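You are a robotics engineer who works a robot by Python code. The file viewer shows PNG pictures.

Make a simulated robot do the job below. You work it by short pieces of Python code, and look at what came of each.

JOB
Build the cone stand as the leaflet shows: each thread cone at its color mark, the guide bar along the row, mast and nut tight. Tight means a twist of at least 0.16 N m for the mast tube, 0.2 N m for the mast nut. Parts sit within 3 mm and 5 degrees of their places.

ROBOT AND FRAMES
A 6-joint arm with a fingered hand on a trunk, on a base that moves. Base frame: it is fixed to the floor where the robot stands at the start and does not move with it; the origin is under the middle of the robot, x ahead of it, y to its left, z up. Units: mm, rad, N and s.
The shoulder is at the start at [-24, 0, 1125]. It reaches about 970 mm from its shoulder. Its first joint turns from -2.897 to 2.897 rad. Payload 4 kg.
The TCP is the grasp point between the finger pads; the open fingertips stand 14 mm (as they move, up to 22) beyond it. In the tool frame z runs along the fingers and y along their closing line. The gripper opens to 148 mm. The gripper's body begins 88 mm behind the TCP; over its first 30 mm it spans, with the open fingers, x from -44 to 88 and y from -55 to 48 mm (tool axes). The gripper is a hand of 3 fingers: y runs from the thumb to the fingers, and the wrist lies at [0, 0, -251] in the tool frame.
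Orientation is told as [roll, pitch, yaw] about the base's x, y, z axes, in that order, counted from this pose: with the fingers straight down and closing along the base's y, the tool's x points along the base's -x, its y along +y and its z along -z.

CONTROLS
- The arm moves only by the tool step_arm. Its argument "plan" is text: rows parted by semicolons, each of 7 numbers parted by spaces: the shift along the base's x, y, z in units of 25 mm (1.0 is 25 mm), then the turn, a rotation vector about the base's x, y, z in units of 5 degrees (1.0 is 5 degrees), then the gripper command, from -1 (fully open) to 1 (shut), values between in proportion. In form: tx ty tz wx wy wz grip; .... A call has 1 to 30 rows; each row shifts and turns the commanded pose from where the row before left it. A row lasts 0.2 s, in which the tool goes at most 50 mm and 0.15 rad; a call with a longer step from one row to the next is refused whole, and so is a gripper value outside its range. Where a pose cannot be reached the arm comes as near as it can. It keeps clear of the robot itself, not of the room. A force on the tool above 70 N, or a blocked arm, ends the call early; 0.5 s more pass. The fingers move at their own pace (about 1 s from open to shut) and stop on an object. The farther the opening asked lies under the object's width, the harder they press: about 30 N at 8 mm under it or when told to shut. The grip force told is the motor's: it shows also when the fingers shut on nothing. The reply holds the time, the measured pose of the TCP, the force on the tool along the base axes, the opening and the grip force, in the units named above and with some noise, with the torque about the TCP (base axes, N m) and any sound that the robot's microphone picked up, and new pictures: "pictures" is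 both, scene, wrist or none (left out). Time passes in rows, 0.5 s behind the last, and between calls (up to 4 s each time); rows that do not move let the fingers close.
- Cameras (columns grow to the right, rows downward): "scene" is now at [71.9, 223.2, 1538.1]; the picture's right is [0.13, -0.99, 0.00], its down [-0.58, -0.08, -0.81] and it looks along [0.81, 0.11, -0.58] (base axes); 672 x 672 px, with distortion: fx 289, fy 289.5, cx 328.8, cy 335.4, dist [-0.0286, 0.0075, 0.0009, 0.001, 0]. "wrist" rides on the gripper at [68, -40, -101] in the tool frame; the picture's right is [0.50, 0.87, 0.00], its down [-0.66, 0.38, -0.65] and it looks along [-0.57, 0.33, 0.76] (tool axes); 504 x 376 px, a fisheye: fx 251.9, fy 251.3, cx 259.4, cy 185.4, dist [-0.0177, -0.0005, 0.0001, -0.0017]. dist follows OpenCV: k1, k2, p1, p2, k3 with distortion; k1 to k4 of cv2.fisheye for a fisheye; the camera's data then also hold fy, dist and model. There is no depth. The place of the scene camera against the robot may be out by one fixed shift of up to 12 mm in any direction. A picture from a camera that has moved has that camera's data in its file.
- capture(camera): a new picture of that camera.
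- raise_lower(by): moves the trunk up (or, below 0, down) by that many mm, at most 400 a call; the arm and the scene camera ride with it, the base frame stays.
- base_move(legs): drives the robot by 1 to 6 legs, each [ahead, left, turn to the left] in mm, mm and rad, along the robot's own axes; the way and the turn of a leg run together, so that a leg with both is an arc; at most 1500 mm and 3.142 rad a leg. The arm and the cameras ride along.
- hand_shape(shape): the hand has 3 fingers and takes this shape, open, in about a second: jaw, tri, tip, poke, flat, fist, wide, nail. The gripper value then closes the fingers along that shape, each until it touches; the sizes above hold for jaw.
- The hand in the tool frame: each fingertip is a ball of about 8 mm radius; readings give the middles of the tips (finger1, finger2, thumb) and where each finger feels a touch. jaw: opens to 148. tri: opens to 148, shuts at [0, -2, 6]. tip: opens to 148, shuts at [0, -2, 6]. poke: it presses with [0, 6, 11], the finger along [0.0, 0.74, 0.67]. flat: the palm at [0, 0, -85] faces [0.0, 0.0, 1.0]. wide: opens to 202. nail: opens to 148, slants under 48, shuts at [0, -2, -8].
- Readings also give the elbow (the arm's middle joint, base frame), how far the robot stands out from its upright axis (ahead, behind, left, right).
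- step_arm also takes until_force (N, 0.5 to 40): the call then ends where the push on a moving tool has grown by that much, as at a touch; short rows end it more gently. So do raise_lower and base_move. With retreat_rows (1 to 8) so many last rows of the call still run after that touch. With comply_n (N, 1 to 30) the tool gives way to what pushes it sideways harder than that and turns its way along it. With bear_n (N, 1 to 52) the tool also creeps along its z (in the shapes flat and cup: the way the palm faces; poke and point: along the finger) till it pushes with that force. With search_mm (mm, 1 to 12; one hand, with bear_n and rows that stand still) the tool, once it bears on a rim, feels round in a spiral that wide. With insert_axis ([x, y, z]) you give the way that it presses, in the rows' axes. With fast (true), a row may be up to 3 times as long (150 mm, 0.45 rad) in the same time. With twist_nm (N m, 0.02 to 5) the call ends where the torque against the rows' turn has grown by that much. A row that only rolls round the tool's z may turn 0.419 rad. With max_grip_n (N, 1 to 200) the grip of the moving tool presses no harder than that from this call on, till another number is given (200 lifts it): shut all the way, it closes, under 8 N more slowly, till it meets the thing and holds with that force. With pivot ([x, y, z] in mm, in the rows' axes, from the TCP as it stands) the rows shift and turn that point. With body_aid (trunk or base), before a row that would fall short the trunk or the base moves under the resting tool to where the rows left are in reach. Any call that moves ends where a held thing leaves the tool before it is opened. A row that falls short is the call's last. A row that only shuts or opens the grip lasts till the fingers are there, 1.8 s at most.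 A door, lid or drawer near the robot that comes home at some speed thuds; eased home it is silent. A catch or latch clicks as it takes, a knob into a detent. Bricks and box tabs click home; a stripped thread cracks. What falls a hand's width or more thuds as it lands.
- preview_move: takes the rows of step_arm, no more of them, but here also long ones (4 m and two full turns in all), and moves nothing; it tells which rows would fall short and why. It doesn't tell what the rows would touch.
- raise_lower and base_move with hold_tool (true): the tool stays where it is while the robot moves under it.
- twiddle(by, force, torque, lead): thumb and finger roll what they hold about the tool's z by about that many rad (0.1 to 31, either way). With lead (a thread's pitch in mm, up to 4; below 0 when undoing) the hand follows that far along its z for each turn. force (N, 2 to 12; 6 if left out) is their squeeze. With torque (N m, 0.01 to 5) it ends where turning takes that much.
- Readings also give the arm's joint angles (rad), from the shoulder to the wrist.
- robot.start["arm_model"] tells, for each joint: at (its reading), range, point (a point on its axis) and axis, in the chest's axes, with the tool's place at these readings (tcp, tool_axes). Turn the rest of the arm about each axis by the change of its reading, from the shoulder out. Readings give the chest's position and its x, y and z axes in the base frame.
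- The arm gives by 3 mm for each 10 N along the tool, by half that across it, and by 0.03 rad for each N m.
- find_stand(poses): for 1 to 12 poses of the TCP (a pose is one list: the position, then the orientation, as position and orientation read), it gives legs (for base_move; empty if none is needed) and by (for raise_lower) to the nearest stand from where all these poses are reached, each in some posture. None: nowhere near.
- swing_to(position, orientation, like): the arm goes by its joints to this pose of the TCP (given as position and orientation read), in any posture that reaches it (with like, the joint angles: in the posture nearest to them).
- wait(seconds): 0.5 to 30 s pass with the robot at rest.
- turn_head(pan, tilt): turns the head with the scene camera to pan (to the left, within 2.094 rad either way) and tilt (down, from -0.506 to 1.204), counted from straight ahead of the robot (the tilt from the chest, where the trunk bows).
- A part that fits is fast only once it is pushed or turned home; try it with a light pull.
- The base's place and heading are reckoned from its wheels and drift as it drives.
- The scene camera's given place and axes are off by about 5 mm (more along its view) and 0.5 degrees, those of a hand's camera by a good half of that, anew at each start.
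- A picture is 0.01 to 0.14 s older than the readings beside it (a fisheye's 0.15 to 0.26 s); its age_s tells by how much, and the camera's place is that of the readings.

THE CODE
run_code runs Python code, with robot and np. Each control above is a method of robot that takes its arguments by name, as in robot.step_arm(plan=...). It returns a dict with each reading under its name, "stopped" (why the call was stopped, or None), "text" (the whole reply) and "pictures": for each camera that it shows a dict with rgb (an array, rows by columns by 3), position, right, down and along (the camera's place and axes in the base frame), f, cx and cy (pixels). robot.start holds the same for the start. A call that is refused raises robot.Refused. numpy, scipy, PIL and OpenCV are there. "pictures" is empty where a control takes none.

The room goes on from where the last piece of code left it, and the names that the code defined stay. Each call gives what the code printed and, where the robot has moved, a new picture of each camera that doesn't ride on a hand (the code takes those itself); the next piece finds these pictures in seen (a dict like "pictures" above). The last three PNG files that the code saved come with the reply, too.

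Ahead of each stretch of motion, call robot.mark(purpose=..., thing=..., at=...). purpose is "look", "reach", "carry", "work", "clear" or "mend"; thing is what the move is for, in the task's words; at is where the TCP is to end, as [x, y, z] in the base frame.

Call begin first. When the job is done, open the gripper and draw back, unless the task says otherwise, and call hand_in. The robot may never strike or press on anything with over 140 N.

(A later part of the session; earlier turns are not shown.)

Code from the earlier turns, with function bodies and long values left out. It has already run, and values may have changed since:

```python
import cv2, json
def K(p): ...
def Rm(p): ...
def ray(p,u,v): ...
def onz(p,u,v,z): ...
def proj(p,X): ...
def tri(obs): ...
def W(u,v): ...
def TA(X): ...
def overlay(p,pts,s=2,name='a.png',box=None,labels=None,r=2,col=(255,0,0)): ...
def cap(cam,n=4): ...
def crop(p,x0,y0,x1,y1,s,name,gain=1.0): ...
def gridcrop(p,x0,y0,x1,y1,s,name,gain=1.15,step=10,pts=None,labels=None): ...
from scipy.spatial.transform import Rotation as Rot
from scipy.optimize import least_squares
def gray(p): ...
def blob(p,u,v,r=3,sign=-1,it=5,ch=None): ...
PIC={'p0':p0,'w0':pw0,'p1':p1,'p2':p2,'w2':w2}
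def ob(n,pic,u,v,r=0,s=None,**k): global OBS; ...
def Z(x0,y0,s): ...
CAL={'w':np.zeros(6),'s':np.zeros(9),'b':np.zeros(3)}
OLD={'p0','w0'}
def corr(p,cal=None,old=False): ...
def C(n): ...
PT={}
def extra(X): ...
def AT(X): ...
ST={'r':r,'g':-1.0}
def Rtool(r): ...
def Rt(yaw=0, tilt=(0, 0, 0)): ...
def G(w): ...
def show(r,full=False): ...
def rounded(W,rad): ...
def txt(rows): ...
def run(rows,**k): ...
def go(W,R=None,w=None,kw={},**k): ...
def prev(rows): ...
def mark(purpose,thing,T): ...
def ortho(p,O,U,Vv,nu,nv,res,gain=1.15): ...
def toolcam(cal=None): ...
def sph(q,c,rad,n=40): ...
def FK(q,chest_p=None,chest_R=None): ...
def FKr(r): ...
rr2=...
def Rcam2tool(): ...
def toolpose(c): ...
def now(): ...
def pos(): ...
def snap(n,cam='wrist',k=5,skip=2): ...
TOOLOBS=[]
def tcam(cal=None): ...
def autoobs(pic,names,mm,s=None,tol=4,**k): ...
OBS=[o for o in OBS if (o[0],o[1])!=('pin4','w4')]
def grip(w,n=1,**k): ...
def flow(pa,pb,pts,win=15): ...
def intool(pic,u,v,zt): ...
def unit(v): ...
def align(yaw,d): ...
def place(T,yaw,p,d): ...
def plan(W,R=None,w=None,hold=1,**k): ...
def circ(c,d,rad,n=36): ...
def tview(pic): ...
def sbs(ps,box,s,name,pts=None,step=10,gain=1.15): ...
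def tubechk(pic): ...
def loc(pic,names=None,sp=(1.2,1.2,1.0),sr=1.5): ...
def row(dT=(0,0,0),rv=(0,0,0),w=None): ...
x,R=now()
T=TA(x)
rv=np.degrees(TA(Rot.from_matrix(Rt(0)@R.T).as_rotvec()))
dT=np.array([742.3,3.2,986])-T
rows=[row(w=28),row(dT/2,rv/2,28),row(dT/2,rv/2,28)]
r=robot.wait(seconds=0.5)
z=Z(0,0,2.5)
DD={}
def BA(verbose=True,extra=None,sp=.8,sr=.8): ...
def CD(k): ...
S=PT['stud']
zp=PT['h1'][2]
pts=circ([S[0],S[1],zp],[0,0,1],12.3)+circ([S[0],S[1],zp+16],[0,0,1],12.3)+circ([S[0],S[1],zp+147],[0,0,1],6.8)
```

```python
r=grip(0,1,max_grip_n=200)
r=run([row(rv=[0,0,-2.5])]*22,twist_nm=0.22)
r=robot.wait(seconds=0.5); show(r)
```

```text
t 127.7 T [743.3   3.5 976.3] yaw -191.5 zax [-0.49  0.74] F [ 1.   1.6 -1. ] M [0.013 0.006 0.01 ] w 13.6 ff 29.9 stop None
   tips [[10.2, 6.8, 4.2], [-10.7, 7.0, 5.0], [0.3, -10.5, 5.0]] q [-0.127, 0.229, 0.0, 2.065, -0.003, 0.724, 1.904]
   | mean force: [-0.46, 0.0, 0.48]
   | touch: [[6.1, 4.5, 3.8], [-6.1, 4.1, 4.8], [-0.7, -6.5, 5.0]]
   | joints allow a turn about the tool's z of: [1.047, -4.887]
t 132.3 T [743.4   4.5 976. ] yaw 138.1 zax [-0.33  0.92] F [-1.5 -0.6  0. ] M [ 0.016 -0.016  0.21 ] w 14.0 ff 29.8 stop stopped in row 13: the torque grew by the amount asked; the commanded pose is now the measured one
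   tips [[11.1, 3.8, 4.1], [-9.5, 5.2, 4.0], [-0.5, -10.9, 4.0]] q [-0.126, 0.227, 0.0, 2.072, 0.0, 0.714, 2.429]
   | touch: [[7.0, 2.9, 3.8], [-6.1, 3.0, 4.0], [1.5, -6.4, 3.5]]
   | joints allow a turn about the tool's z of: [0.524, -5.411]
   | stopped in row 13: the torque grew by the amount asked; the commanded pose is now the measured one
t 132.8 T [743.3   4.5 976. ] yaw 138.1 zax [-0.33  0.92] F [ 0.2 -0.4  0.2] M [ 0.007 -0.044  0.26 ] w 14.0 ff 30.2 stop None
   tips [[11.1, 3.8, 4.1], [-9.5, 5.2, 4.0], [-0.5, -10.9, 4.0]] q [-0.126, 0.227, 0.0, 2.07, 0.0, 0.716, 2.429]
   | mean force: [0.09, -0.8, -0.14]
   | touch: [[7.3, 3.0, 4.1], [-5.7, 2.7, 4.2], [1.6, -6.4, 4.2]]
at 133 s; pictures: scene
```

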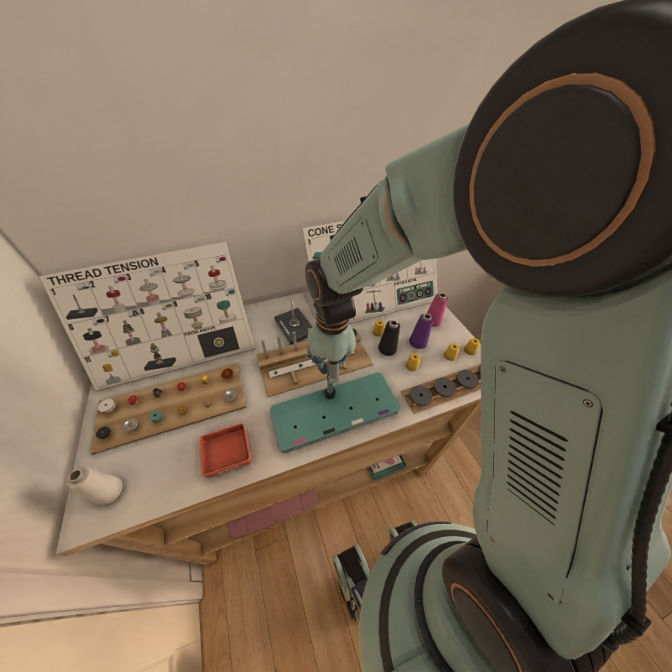

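```python
w11=snap('w11'); autoobs('w11',['h1','h2','h3','h4','y1','e4'],6,s=.3)
q=CD('w11'); dd=ray(q,*blob(w11,258,237,10)); 
gridcrop(C('w11'),0,0,504,376,2.5,'b.png',step=20,pts=[PT[n] for n in('stud','h1','h2','h3','h4')])
def turnplan(W,yaw1,w=None,tilt=None,**k):
    return plan(W,Rt(yaw1) if tilt is None else tilt,w,**k)
P0=pos(); T=TA(PT['pin1'])
mark('clear','mast tube',[744,2,1045])
run([row(w=34)]*2)
mark('reach','spindle pin 1',[T[0],T[1],934])
rows=plan([[744.3,1.5,1075],[T[0],T[1],1020],[T[0],T[1],968]],Rt(-60),30,rad=[32,45],hold=2,n=24,vmax=20,acc=6)
print(len(rows)); run(rows); print(pos())
w12=snap('w12')
gridcrop(C('w12'),0,0,504,376,2.5,'a.png',step=20,pts=[PT[n] for n in('pin1','pin2','pin3','pin4','pb1','pb2','pb3','pb4','rodtip','e1','e2','bar')])
```

```text
w11 h1(3.7,-3.9)X h2(-8.0,-1.5)X h3(-2.4,0.8) h4(-0.5,-0.3)
t 134.2 T [743.4   4.5 976.1] yaw 137.8 zax [-0.21  0.88] F [ 0.1 -1.  -0.1] M [-0.035  0.022  0.   ] w 34.7 ff 0.0 stop None
   tips [[22.3, 13.5, 5.8], [-21.3, 11.8, 4.7], [0.2, -24.8, 6.3]] q [-0.126, 0.227, 0.0, 2.07, 0.0, 0.716, 2.436]
   | mean force: [-0.09, -0.33, -0.01]
   | joints allow a turn about the tool's z of: [0.524, -5.411]
26
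t 139.5 T [910.1 130.4 966.5] yaw -59.8 zax [-0.22 -0.19] F [-0.   0.3 -0.7] M [ 0.01  -0.003 -0.01 ] w 29.7 ff 0.0 stop None
   tips [[20.3, 12.5, 6.2], [-19.8, 11.8, 6.3], [-0.1, -23.2, 5.8]] q [-0.311, 0.674, 0.0, 1.297, -0.049, 1.047, -0.192]
   | mean force: [0.17, -0.2, -0.51]
   | joints allow a turn about the tool's z of: [3.142, -2.793]
[910.95876296 131.16813326 967.69934762]
at 140 s; pictures: scene, b.png, a.png
```

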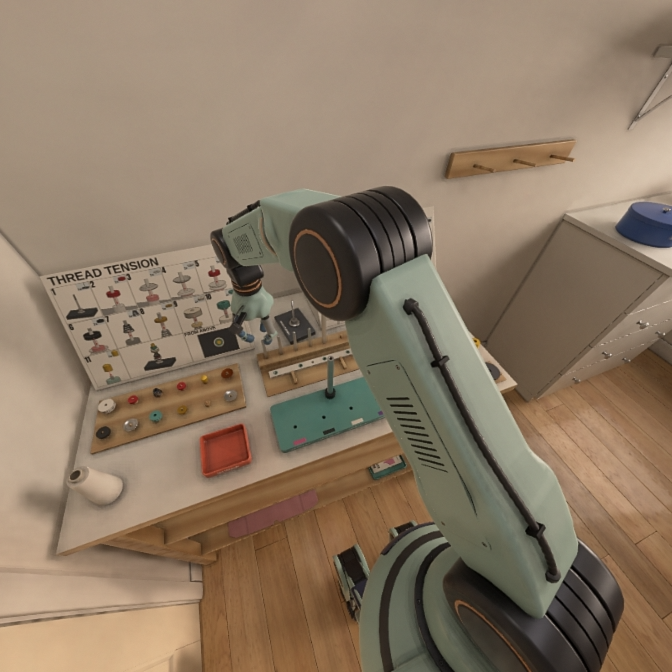

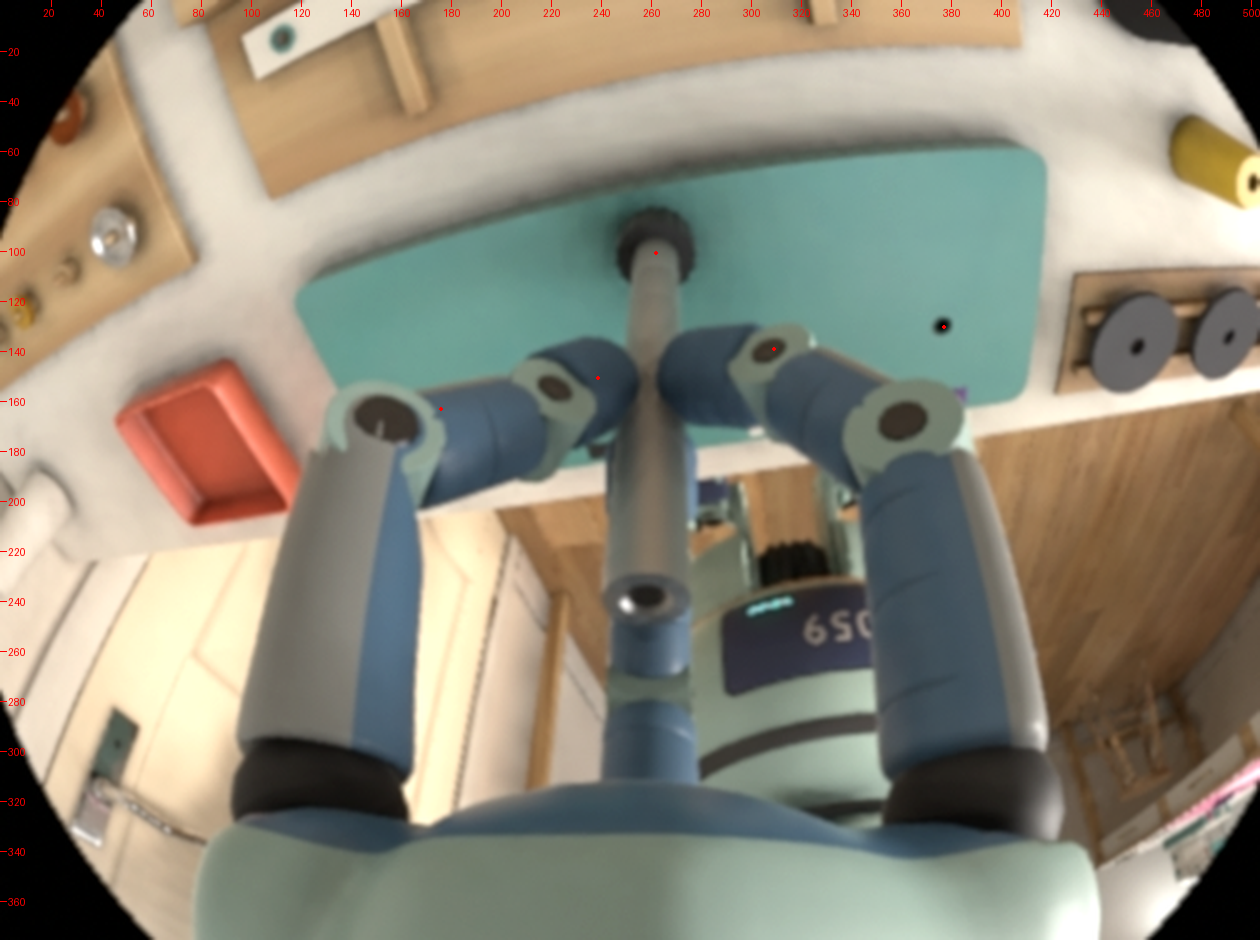

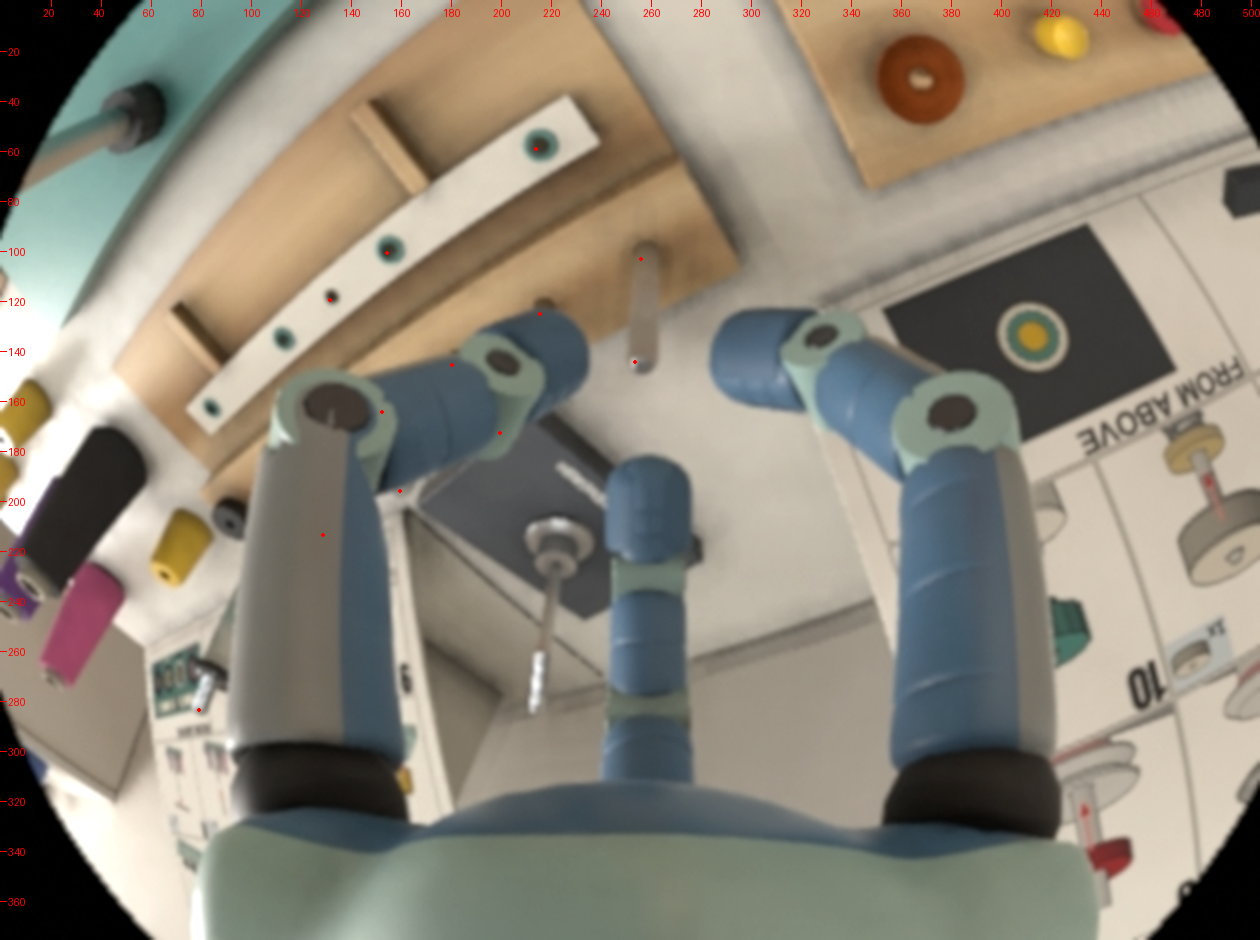

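```python
OBS=[o for o in OBS if o[1]!='w11' or o[0]=='h4']
autoobs('w11',['e1'],6,s=.3); autoobs('w11',['d1','d2'],6,s=.4)
autoobs('w12',['e1','e2','e3','e4'],6,s=.3); autoobs('w12',['bar','nut','y4'],4.5,s=.4)
sbs([C('w12'),C('w11'),C('w11')],[(240,90,275,160),(240,75,280,125),(238,220,278,255)],12,'a.png',None,5,1.3)
def cc(t):
    t=np.array(t)[:,:2]; A=2*(t[1:]-t[0]); b=(t[1:]**2).sum(1)-(t[0]**2).sum(); c=np.linalg.solve(A,b); return c,np.linalg.norm(t[0]-c)
print(pos(),TA(toolpose(w11)[0]))
```

```text
w11 e1(0.1,1.2)
w11 d1(-0.4,-0.4) d2(-0.2,-0.3)
w12 e1(2.0,-1.3) e2(1.4,-1.4) e3(0.6,-1.2) e4(0.3,-1.2)
w12 bar(0.8,-1.2) nut(0.2,-1.3) y4(0.1,-1.0)
[910.95876296 131.16813326 967.69934762] [743.41197792   1.61460648 975.0745238 ]
at 140 s; pictures: a.png
```

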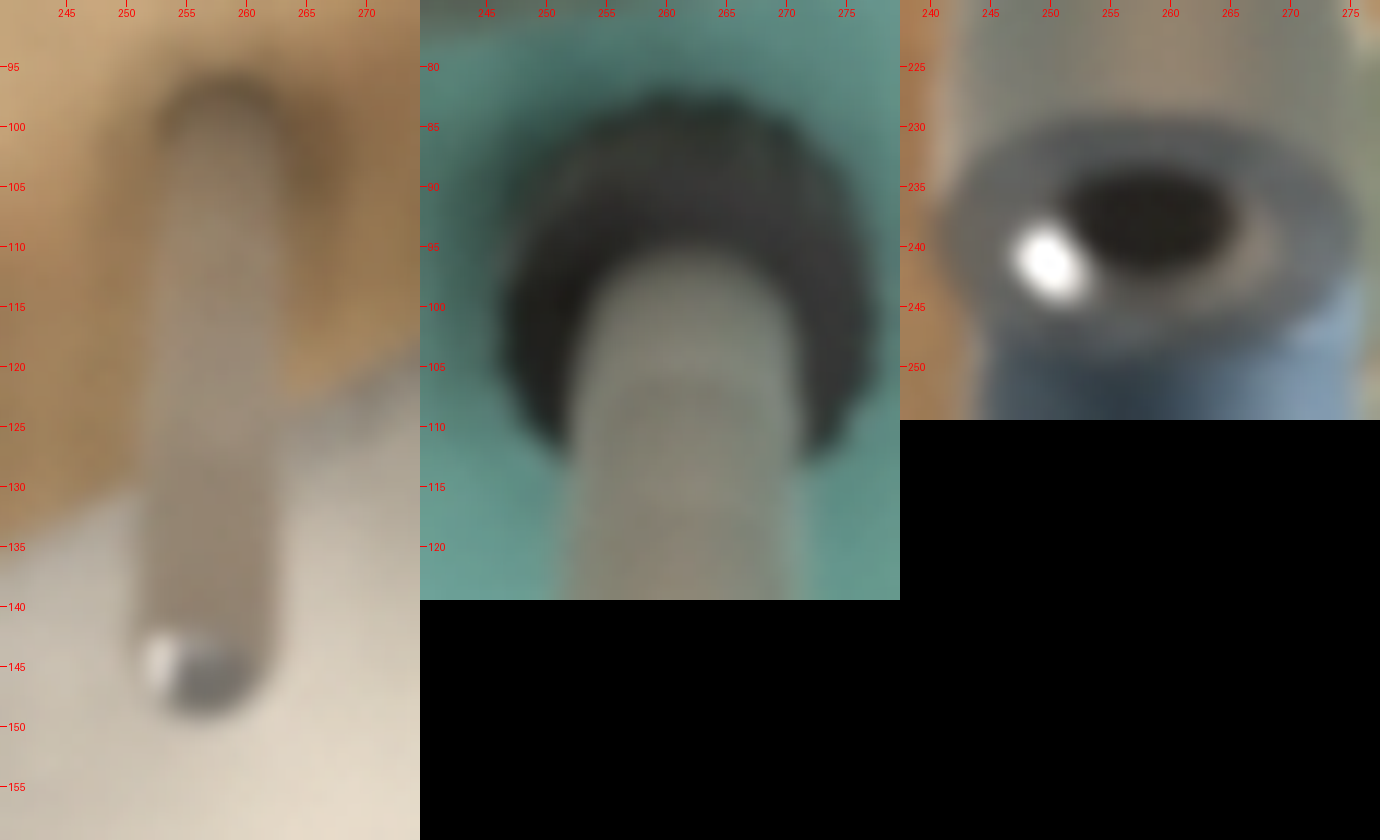

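```python
ob('pin1','w12',256.3,146.1,s=.4); ob('pb1','w12',257.7,101.3,s=.5); ob('rodtip','w12',79.5,282.5,s=1)
ob('mtop','w11',258.1,238.9,s=.4); ob('mtop','w10',257.6,237.3,s=.4); ob('mcol','w11',261.9,102.7,s=.4); ob('mcol','w10',261.4,103.1,s=.4)
ob('mcol','w12',52.5,46.5,s=2)
PT['mtop']=AT([744.3,1.5,1018.5]); PT['mcol']=AT([744.3,1.5,884.5])
def extra(X):
    e=[(X[a][2]-X['h1'][2])/.2 for a in('h2','h3','h4')]+[(X[a][2]-X['d1'][2])/.3 for a in('d2','d3','d4')]+[(X[a][2]-X['y1'][2])/.3 for a in('y2','y3','y4')]
    e+=list((X['mtop']-X['stud'])[:2]/.6)+list((X['mcol']-X['stud'])[:2]/.2)
    e+=[(X[a][2]-X['pin1'][2])/.2 for a in('pin2','pin3','pin4')]+[(X[a][2]-X['pb1'][2])/.2 for a in('pb2','pb3','pb4')]
    for i in '1234': e+=list((X['pin'+i]-X['pb'+i])[:2]/1.0)
    for k in('pb','h'):
        e+=list((X[k+'1']-2*X[k+'2']+X[k+'3'])[:2]/.2)+list((X[k+'2']-2*X[k+'3']+X[k+'4'])[:2]/.2)
    return e
BA(['pin1','pin2','pin3','pin4','pb1','pb2','pb3','pb4','mtop','mcol','stud','h1','h4','rodtip'],extra)
for k in ('w10','w11','w12'): print(k,'D',TA(DD[k][:3]).round(1),TA(DD[k][3:]).round(1))
def truetool(k):
    x,R=toolpose(PIC[k]); D=DD.get(k,np.zeros(6)); dR=Rot.from_rotvec(D[3:]*.001).as_matrix(); o=C(k)['position']
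    return o+D[:3]+dR@(x-o),dR@R
for k,tips in (('w11',[[11.1,3.8],[-9.5,5.2],[-0.5,-10.9]]),('w10',[[12.3,8.0],[-11.3,7.0],[-0.1,-13.7]]),('w8',[[9.1,6.1],[-12.9,7.4],[-0.6,-7.0]])):
    x,R=truetool(k); a,b=R.T@(PT['mtop']-x),R.T@(PT['mcol']-x); p_=a+(b-a)*(4.5-a[2])/(b-a)[2]; print(k,'cam',p_.round(1),'tips',cc(tips))
x,R=truetool('w12'); print(TA(x),TA(PT['pin1']-x))
```

```text
cal [ 0.6  0.7  0.2  1.1 -1.1 -5.3] sd [0.4 1.1 1.3 1.2 1.4 1.6] cost 54.1 n 320
  off e1 w2 [ 0.63 -0.55]
h1 [690.9 106.1 867.9] [0.5 0.5 1.8]
h4 [ 693.1 -104.2  867.9] [0.4 0.4 1.8]
mcol [744.    1.7 883. ] [0.5 0.4 2.1]
mtop [ 744.4    1.5 1018.4] [0.6 0.4 1.8]
pb1 [910.4 127.6 870. ] [0.7 0.7 2.1]
pb2 [910.9  85.6 870. ] [0.7 0.6 2.1]
pb3 [911.3  43.6 870. ] [0.7 0.7 2.1]
pb4 [911.8   1.7 870. ] [0.8 0.9 2.1]
pin1 [911.1 127.2 940.5] [0.7 0.6 1.9]
pin2 [910.5  85.6 940.4] [0.8 0.9 1.9]
pin3 [911.5  43.6 940.5] [1.  0.9 1.9]
pin4 [912.1   1.7 940.5] [1.  0.9 1.9]
rodtip [ 911.6  -40.2 1005. ] [0.6 0.9 1.8]
stud [744.    1.7 880.3] [0.5 0.4 1.9]
w10 D [-0.3  0.9  0.4] [ 0.  -0.   0.1]
w11 D [ 0.5 -0.3  0.5] [ 0.  -0.1 -0.8]
w12 D [ 0.1 -1.   0.1] [-0.5 -0.1  1.1]
w11 cam [ 0.2 -0.3  4.5] tips (array([0.50980693, 0.2300163 ]), np.float64(11.175731422713508))
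w10 cam [-0.8 -0.1  4.5] tips (array([0.81048387, 0.17258065]), np.float64(13.902426933301827))
w8 cam [-3.3  3.6  4.5] tips (array([-2.04981051,  4.21474519]), np.float64(11.308070575973563))
[911.15581622 130.23651458 967.87137816] [ -0.07686045  -3.03044587 -27.41258942]
at 140 s; pictures: none, as the robot has not moved
```

```python
TOFF=np.array([-1.0,-.45,0])   # where the fingers' closing centre lies in the camera-derived tool frame
def rel(target,R,q=None,toff=TOFF):
    # reported-frame TCP target so that the true tool lands on target; q: located picture or name
    off=np.zeros(3)
    if q is not None:
        xt=truetool(q)[0] if isinstance(q,str) else q['tool'][0]
        off=xt-toolpose(PIC[q] if isinstance(q,str) else q['src'])[0]
    return TA(AT(target)-R@toff-off)
_loc=loc
def loc(pic,*a,**k):
    q=_loc(pic,*a,**k); q['src']=PIC[pic]; return q
T=TA(PT['pin1']); R=Rt(-60); x=rel([T[0],T[1],930],R,'w12'); print(x)
rows=plan([x+[0,0,20],x],R,24,rad=8,vmax=16,acc=6,hold=1,gwin=(0,.5))
rows+=[[0]*6+[G(0)]]*2
run(rows); print(pos())
w13=snap('w13'); autoobs('w13',['e1','e2','e3','e4'],6,s=.3); autoobs('w13',['bar'],4.5,s=.4); q=loc('w13')
gridcrop(q,200,90,320,220,8,'a.png',pts=[PT['pin1']]+circ(PT['pb1'],[0,0,1],4,12)); print(cc(ST['r']['fingertips']))
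```

```text
[910.77161394 129.22871279 929.82796946]
t 142.3 T [909.6 128.5 929.4] yaw -59.9 zax [-0.09 -0.19] F [ 0.1 -0.  -0.7] M [ 0.01  -0.003 -0.03 ] w 5.6 ff 20.8 stop None
   tips [[7.8, 6.2, 4.9], [-5.6, 2.9, 5.2], [0.2, -9.4, 4.8]] q [-0.304, 0.723, 0.0, 1.325, -0.051, 0.972, -0.194]
   | mean force: [-0.03, -0.06, 0.18]
   | touch: [[5.2, 2.2, 4.8], [-2.5, 0.8, 5.8], [1.1, -4.0, 4.5]]
   | joints allow a turn about the tool's z of: [3.142, -2.793]
[911.52226225 126.86317301 928.82644648]
w13 e1(-0.2,0.6) e2(-0.2,0.7) e3(-0.3,0.6) e4(-0.3,0.6)
w13 bar(-0.4,0.6)
loc w13 [-0.23  0.17 -0.56] [0.4 0.1 0.1] cost 0.3 5
(array([ 2.42566862, -0.83301805]), np.float64(8.85137167891427))
at 142 s; pictures: scene, a.png
```

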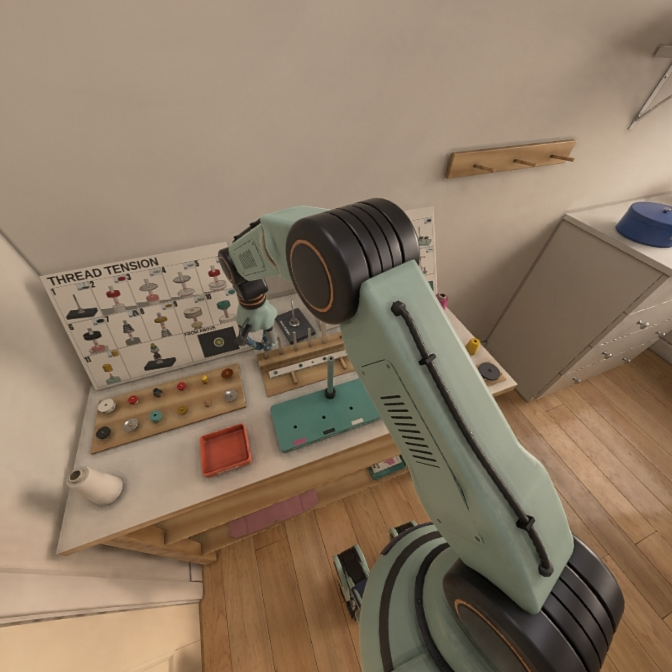

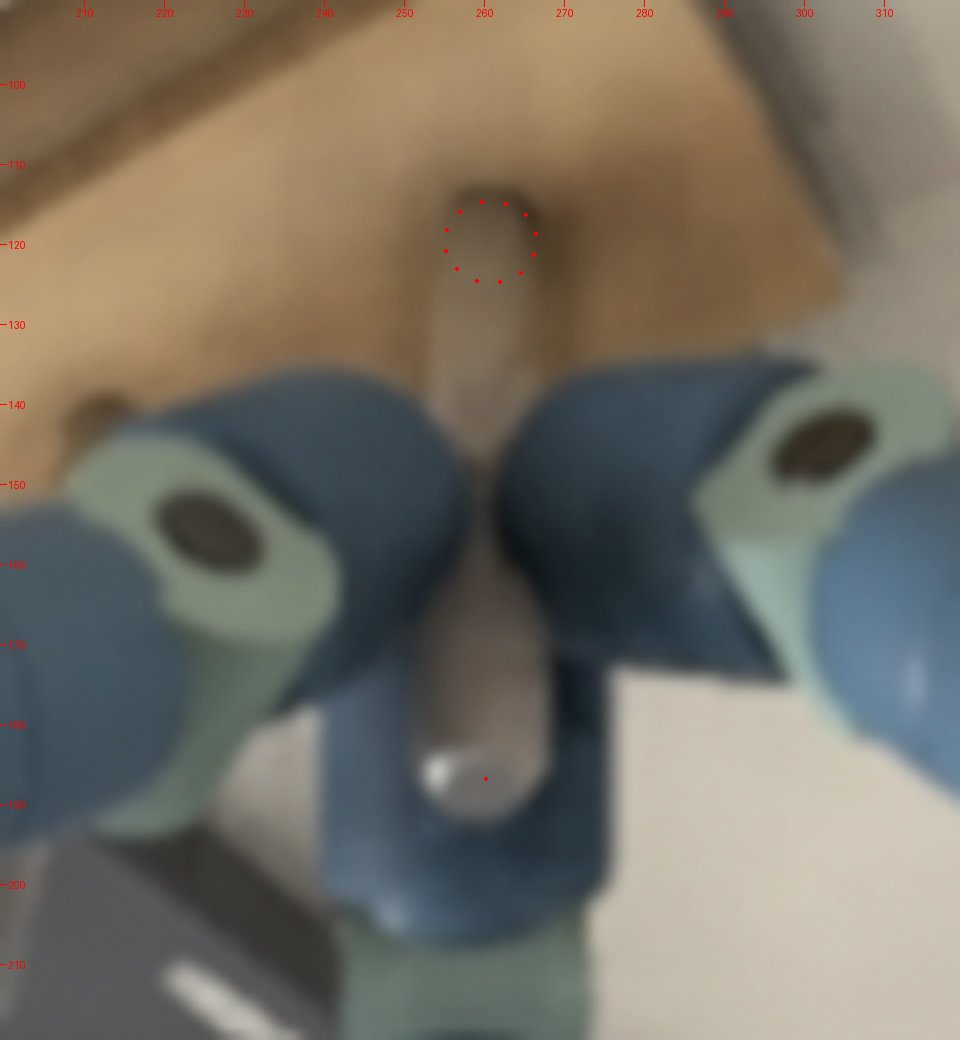

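```python
xt,Rt_=q['tool']; 
ptop=Rt_.T@(onz(q,259.5,187.7,PT['pin1'][2])-xt); pbase=Rt_.T@(onz(q,260.8,119.3,PT['pb1'][2])-xt); dp=unit(pbase-ptop); print(ptop,pbase,np.degrees(dp[:2]))
H=TA(PT['h1']); x,R=place([H[0],H[1],H[2]+24],-60,ptop+dp*87,dp); print(x)
P0=pos(); mark('carry','spindle pin 1',[H[0],H[1],928])
go([[P0[0],P0[1],P0[2]+58],x+[0,0,14],x],R,rad=[28,20],rwin=(.25,.9),vmax=36,acc=9,hold=2)
w14=snap('w14'); p14=snap('p14','scene'); print(pos())
autoobs('w14',['h1','h2','h3','h4'],6,s=.25); q=loc('w14')
gridcrop(q,0,0,504,376,2.5,'b.png',step=20,pts=[PT[n] for n in('h1','h2','h3','h4','mtop')])
xt,Rt_=q['tool']
sbs([q,C('p14')],[(235,85,285,200),(270,370,320,440)],9,'a.png',[xt+Rt_@p_ for p_ in [ptop]+circ(ptop+dp*87,dp,4,12)]+[PT['h1']],5,1.3)
```

```text
[ -0.46966633  -0.19671509 -12.20942757] [ 1.32263544 -0.59163188 58.27165952] [ 1.45651172 -0.32092862]
[691.0748815  106.33071818 966.72521381]
t 145.2 T [689.7 106.  967.6] yaw -60.2 zax [ 1.19 -1.04] F [-0.   0.2 -0.9] M [-0.035 -0.01   0.01 ] w 6.6 ff 21.1 stop None
   tips [[9.3, 5.7, 5.2], [-5.9, 2.6, 3.9], [0.1, -9.3, 4.7]] q [-0.442, 0.199, 0.0, 2.162, -0.131, 0.653, 0.026]
   | mean force: [-0.1, -0.26, -0.56]
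   | touch: [[5.1, 1.8, 5.5], [-1.0, 1.1, 5.3], [0.7, -3.4, 4.7]]
   | joints allow a turn about the tool's z of: [2.967, -2.967]
[690.71164101 106.85030746 969.94055645]
w14 h1(0.1,0.1) h2(-0.4,0.3) h3(2.1,3.5)X h4(-0.6,0.5)
loc w14 [ 0.34 -0.3  -1.19] [0.5 0.1 0.2] cost 1.0 3
at 145 s; pictures: scene, b.png, a.png
```

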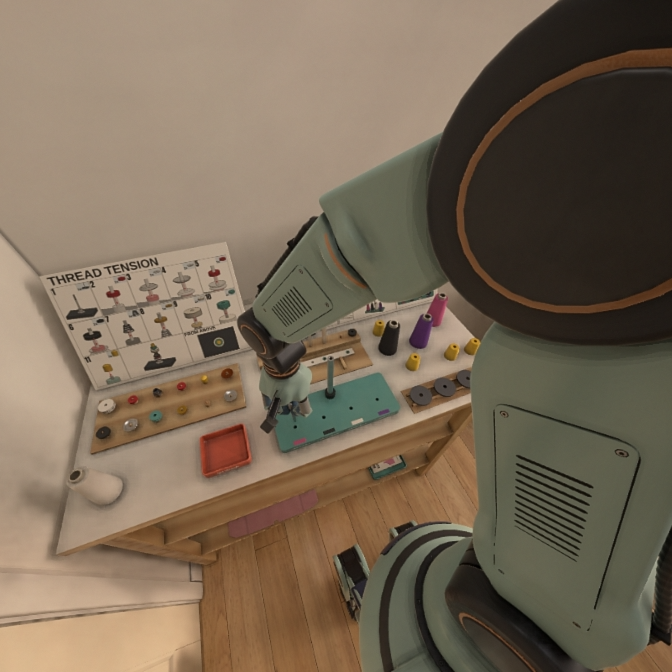

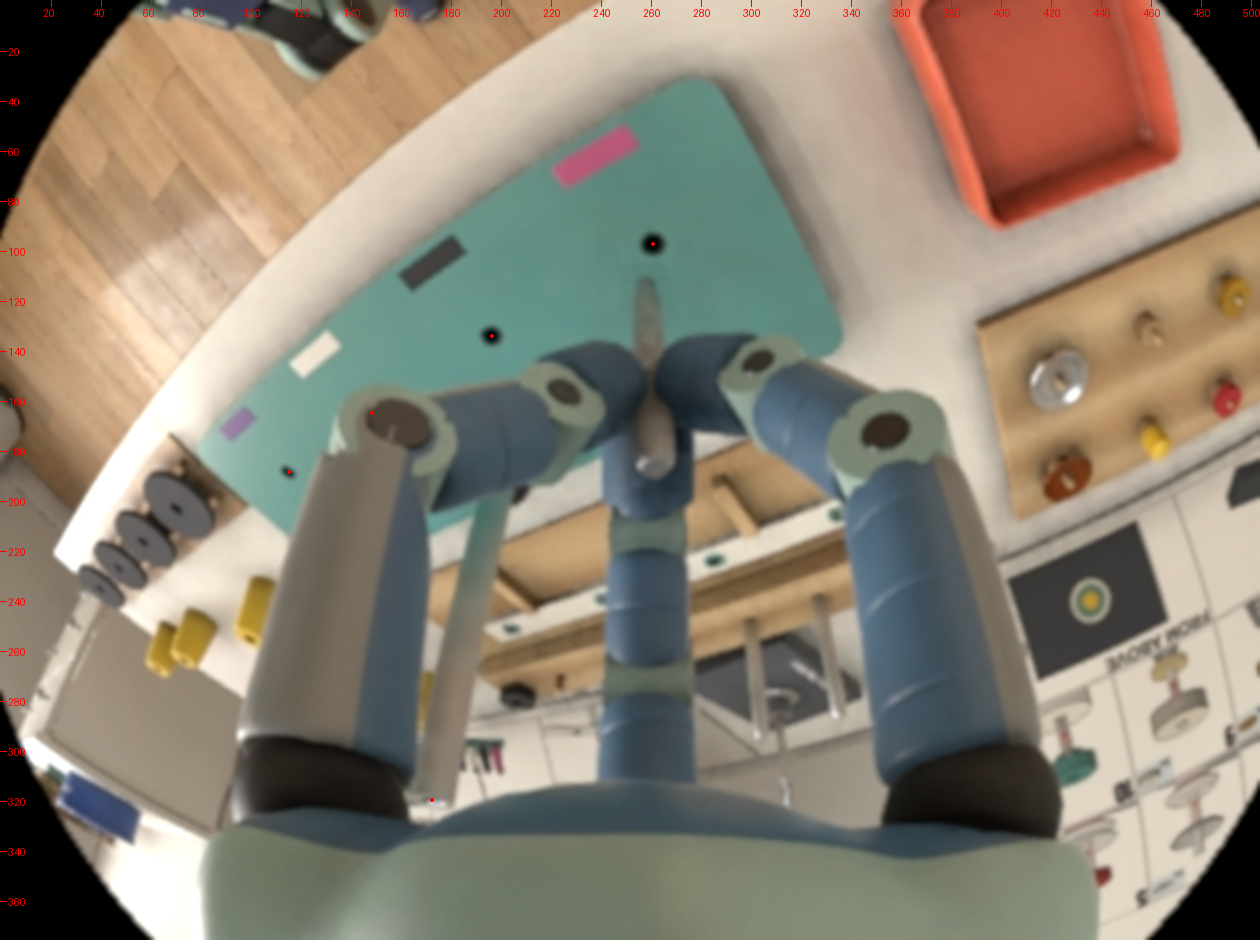

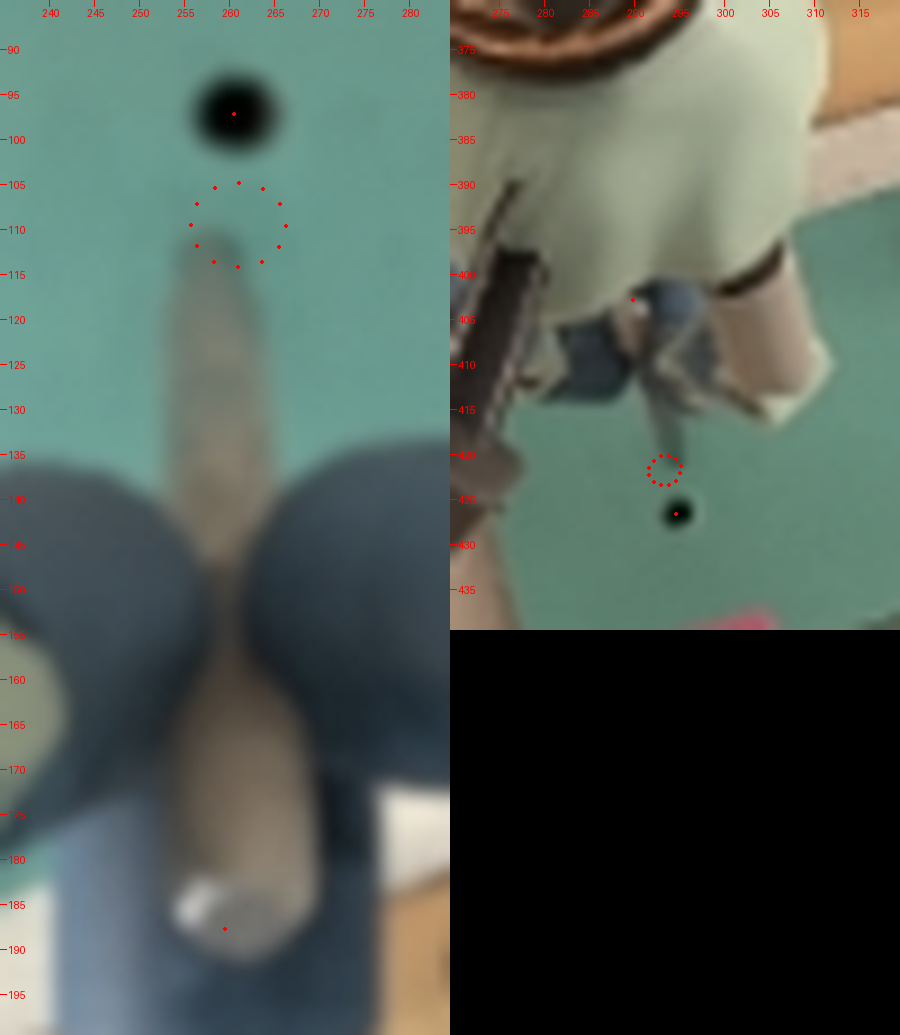

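```python
def pblob(q,X,ra,rb=None,res=.25,it=3,ret=False):
    rb=rb or ra; X=np.array(X,float)
    for _ in range(it):
        A,B=np.meshgrid(np.arange(-ra*1.25,ra*1.25+.01,res),np.arange(-rb*1.25,rb*1.25+.01,res))
        Pw=X+A[...,None]*AT([1,0,0])+B[...,None]*AT([0,1,0]); uv=proj(q,Pw.reshape(-1,3)).reshape(*A.shape,2)
        H,Wd=q['rgb'].shape[:2]
        if uv[...,0].min()<0 or uv[...,1].min()<0 or uv[...,0].max()>Wd-1 or uv[...,1].max()>H-1: return None
        I=cv2.remap(q['rgb'],uv[...,0].astype(np.float32),uv[...,1].astype(np.float32),cv2.INTER_LINEAR).astype(float)
        m=np.hypot(A/ra,B/rb) if ra==rb else np.maximum(abs(A)/ra,abs(B)/rb)
        ring=I[(m>1)&(m<1.25)]; bg=np.median(ring,0); dist=np.linalg.norm(I-bg,axis=2); pk=np.percentile(dist[m<.45],70)
        bad=(np.linalg.norm(ring-bg,axis=1)>.45*pk).mean()
        w=np.clip((dist/pk-.3)/.4,0,1)*(m<=1)
        if w.sum()<1: return None
        X=X+AT([(w*A).sum()/w.sum(),(w*B).sum()/w.sum(),0])
    return X,w.sum()*res*res,bad,pk
for i,n in enumerate(['m1','m2','m3','m4']):
    PT[n]=PT['h%d'%(i+1)]+AT([-36,0,0])
    for k in ('w2','w6','w9','w10','w14','p2','p1'):
        o=pblob(CD(k),PT[n],8.5,18)
        if o: print(n,k,TA(o[0]).round(1),round(o[1]),round(o[2],2),round(o[3]))
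```

```text
m1 w2 [653.3 104.8 867.9] 309 0.22 77
m1 w6 [653.4 105.7 867.9] 295 0.31 98
m1 w9 [650.8 105.7 867.9] 408 0.38 89
m1 w10 [652.5 106.6 867.9] 336 0.27 93
m1 w14 [654.3 105.6 867.9] 258 0.01 85
m1 p2 [653.7 105.1 867.9] 301 0.28 75
m1 p1 [654.2 105.7 867.9] 261 0.14 82
m2 w2 [655.1  36.  867.9] 224 0.0 118
m2 w6 [655.   36.  867.9] 243 0.19 111
m2 w9 [652.9  35.8 867.9] 518 0.79 36
m2 w10 [655.4  36.4 867.9] 602 1.0 12
m2 w14 [655.1  35.2 867.9] 241 0.0 102
m2 p2 [655.3  35.5 867.9] 239 0.09 98
m2 p1 [655.2  35.7 867.9] 246 0.04 95
m3 w2 [655.6 -34.9 868. ] 267 0.0 142
m3 w9 [654.4 -15.6 868. ] 285 0.25 114
m3 w10 [657.4 -44.6 868. ] 450 0.89 48
m3 w14 [655.7 -36.6 868. ] 263 0.0 130
m3 p2 [655.8 -35.1 868. ] 256 0.0 128
m3 p1 [655.9 -35.2 868. ] 258 0.0 125
m4 w2 [ 656.3 -103.9  867.9] 251 0.18 67
m4 w9 [ 652.8 -104.4  867.9] 431 0.4 63
m4 w10 [ 652.8 -104.2  867.9] 430 0.44 62
m4 w14 [ 656.9 -104.9  867.9] 276 0.28 48
m4 p2 [ 656.4 -104.3  867.9] 257 0.21 56
m4 p1 [ 656.6 -104.5  867.9] 250 0.02 58
at 145 s; pictures: none, as the robot has not moved
```

```python
def platemodel():
    Hs=np.array([PT['h%d'%i] for i in (1,2,3,4)]); c=Hs.mean(0); u=unit(Hs[0]-Hs[3]); u[2]=0; n=np.array([u[1],-u[0],0])
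    for i,s in enumerate((105,35,-35,-105)): PT['m%d'%(i+1)]=c+u*s-n*36.6
    return c,u,n
c_,u_,n_=platemodel(); print(TA(c_),TA(u_),TA(PT['stud']-c_)@TA(n_),TA(PT['stud']-c_)@TA(u_))
def locplate(pic,holes=(1,2,3,4),other=(),**k):
    global OBS
    OBS=[o for o in OBS if o[1]!=pic]
    q=C(pic); out=[]
    for n,ra,rb,A0,A1 in [('m%d'%i,6.8,17.5,205,295) for i in(1,2,3,4)]+[('h%d'%i,6.5,6.5,28,62) for i in holes]:
        o=pblob(q,PT[n],ra,rb)
        if o is None: continue
        e=TA(o[0]-PT[n]); ok=o[2]<.08 and A0<o[1]<A1 and np.hypot(e[0],e[1])<4
        if ok: ob(n,pic,*proj(q,o[0])[0],s=.3); out.append(f'{n}({e[0]:.1f},{e[1]:.1f})')
    print(pic,' '.join(out))
    if other: autoobs(pic,other,6,s=.4,tol=2.5)
    q=loc(pic,**k); OBS=[o for o in OBS if not(o[1]==pic and o[0][0]=='m' and len(o[0])==2)]
    return q
q=locplate('w14')
def pinpose(utop,ubot,L=84,zt=-12.2):
    a=intool(None,*utop,zt); b=intool(None,*ubot,zt+L); d=unit(b-a); print('top',a.round(1),'bot',b.round(1),'tilt',np.degrees(d[:2]).round(1)); return b,d
pb_,dp=pinpose((261.8,186.8),(257.9,113.4))
def placeq(T,yaw,p,d,q):
    x,R=place(T,yaw,p,d); off=q['tool'][0]-toolpose(q['src'])[0]; return x-TA(off),R
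H=TA(PT['h1']); x,R=placeq([H[0],H[1],H[2]+5],-60,pb_,dp,q); print(x)
go([x+[0,0,8],x],R,rad=5,rwin=(0,.7),vmax=10,acc=4,hold=2)
w15=snap('w15'); q=locplate('w15',(2,3,4)); xt,Rt_=q['tool']; print('foot-hole',TA(xt+Rt_@pb_-PT['h1']),np.degrees(TA(Rt_@dp)[:2]))
sbs([q,q],[(240,95,280,145),(240,160,280,200)],16,'a.png',[xt+Rt_@p_ for p_ in [pb_-dp*84]+circ(pb_,dp,3,12)]+circ(PT['h1'],[0,0,1],3.7,16),5,1.3)
```

```text
[691.99777049   0.90411182 867.93670803] [-0.01027314  0.99994721  0.        ] 52.05276251935853 0.28528695415531397
w14 m1(0.0,0.1) m2(0.1,-0.3) m3(-0.1,-2.2) m4(0.4,-0.4) h1(0.1,0.0) h2(0.1,-0.6) h4(0.1,-1.7)
loc w14 [ 0.23 -0.32 -1.21] [ 0.4  0.1 -0. ] cost 6.6 7
top [  0.6   0.5 -12.2] bot [-1.1 -1.7 71.8] tilt [-1.1 -1.5]
[690.73700614 105.98623669 946.00382736]
t 147.1 T [690.3 106.3 943.9] yaw -59.8 zax [0.89 2.11] F [-0.3  0.3 -1.1] M [0.006 0.019 0.04 ] w 6.6 ff 20.3 stop None
   tips [[9.3, 5.7, 5.2], [-5.9, 2.6, 3.9], [0.1, -9.3, 4.7]] q [-0.407, 0.241, 0.0, 2.194, -0.051, 0.557, -0.079]
   | mean force: [0.2, 0.13, -0.27]
   | touch: [[4.8, 2.0, 5.2], [-1.3, 0.8, 5.4], [0.8, -5.7, 5.2]]
   | joints allow a turn about the tool's z of: [2.967, -2.793]
w15 m1(0.4,1.1) m2(0.3,1.1) m3(0.1,-0.4) h2(-0.2,1.1) h4(0.2,-0.1)
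loc w15 [-0.12 -1.31 -0.64] [ 0.5 -0.1  0.6] cost 5.6 5
foot-hole [0.10256837 0.99099035 3.91406668] [0.18039939 0.2503291 ]
at 147 s; pictures: scene, a.png
```

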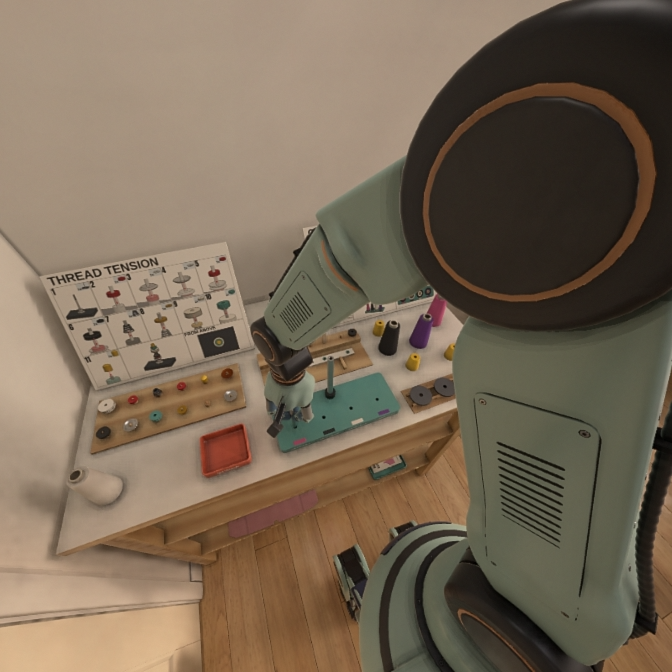

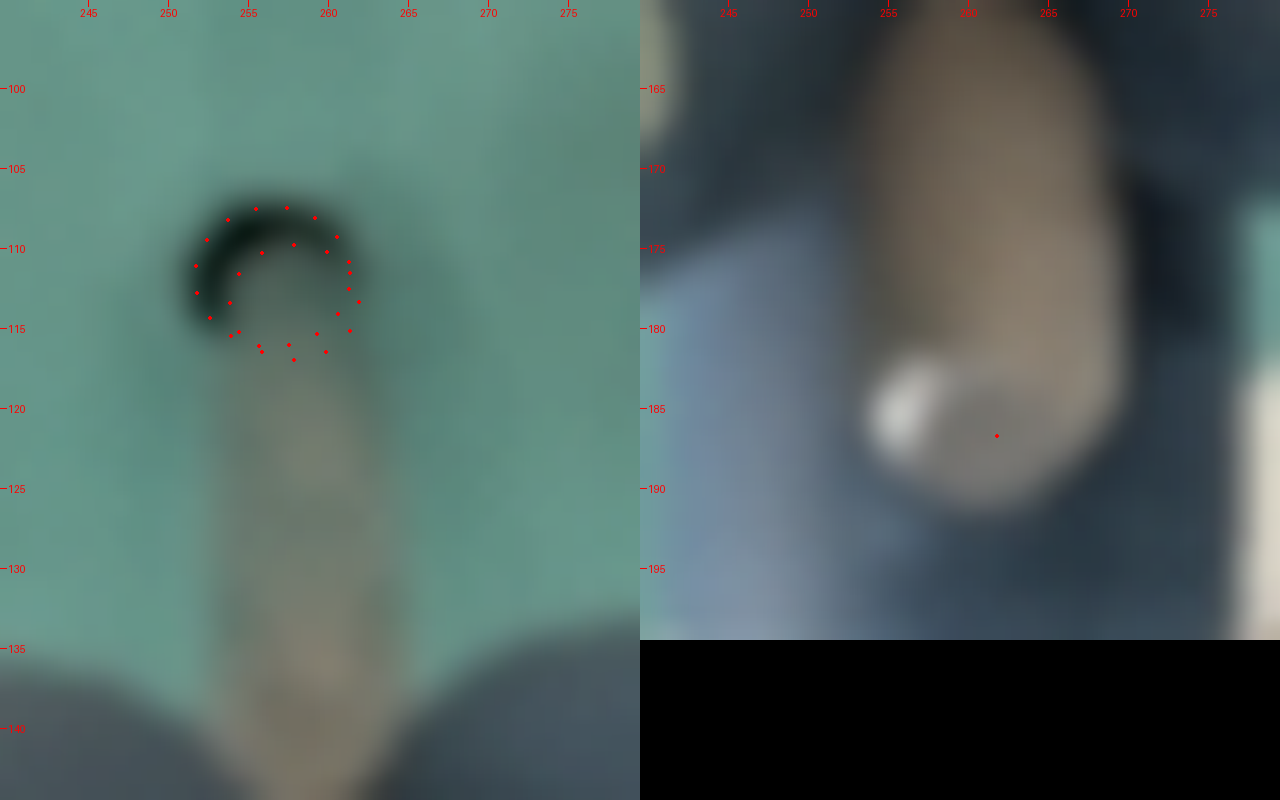

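```python
rows=[row([-.2,-1.1,-1])]+[row([0,0,-1.5])]*14
r=run(rows,until_force=3); print(pos())
r=robot.wait(seconds=0.5); show(r)
w16=snap('w16'); q=locplate('w16',(2,3,4)); xt,Rt_=q['tool']; print('foot-hole',TA(xt+Rt_@pb_-PT['h1']),np.degrees(TA(Rt_@dp)[:2]))
sbs([q,q],[(240,95,280,145),(240,160,280,200)],16,'a.png',[xt+Rt_@p_ for p_ in [pb_-dp*84]+circ(pb_,dp,3,12)]+circ(PT['h1'],[0,0,1],3.7,16),5,1.3)
```

```text
t 149.3 T [690.7 105.1 936.4] yaw -59.9 zax [0.9  2.11] F [-0.7  0.4  0. ] M [ 0.01  -0.035  0.01 ] w 6.7 ff 30.0 stop stopped in row 8: the force on the tool changed by as much as was asked; the commanded pose now lies on the row's line, as far along as the tool got
   tips [[7.7, 5.1, 5.0], [-5.9, 2.6, 3.9], [0.1, -9.3, 4.7]] q [-0.401, 0.257, 0.0, 2.201, -0.051, 0.534, -0.082]
   | touch: [[4.7, 3.0, 5.2], [-0.9, 1.0, 4.9], [0.3, -3.4, 4.6]]
   | joints allow a turn about the tool's z of: [2.967, -2.793]
   | stopped in row 8: the force on the tool changed by as much as was asked; the commanded pose now lies on the row's line, as far along as the tool got
[690.69496588 104.91656778 937.30739745]
t 149.8 T [690.7 105.  936.5] yaw -59.9 zax [0.9  2.11] F [-0.5 -0.5  0.2] M [ 0.013 -0.025  0.01 ] w 6.7 ff 29.9 stop None
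   tips [[7.7, 5.1, 5.0], [-5.9, 2.6, 3.9], [0.1, -9.3, 4.7]] q [-0.401, 0.257, 0.0, 2.201, -0.051, 0.534, -0.082]
   | mean force: [-0.09, 0.28, 0.06]
   | touch: [[5.8, 1.9, 4.6], [-1.6, 0.7, 4.9], [1.0, -4.4, 4.5]]
w16 m1(0.5,0.0) m2(0.5,-0.1) m3(0.4,-1.9) h4(0.6,-1.8)
loc w16 [-0.2  -0.43 -1.26] [0.7 0.1 0.4] cost 3.8 4
foot-hole [-0.26962409 -0.76892815 -3.75701589] [0.16285404 0.29241976]
at 150 s; pictures: scene, a.png
```

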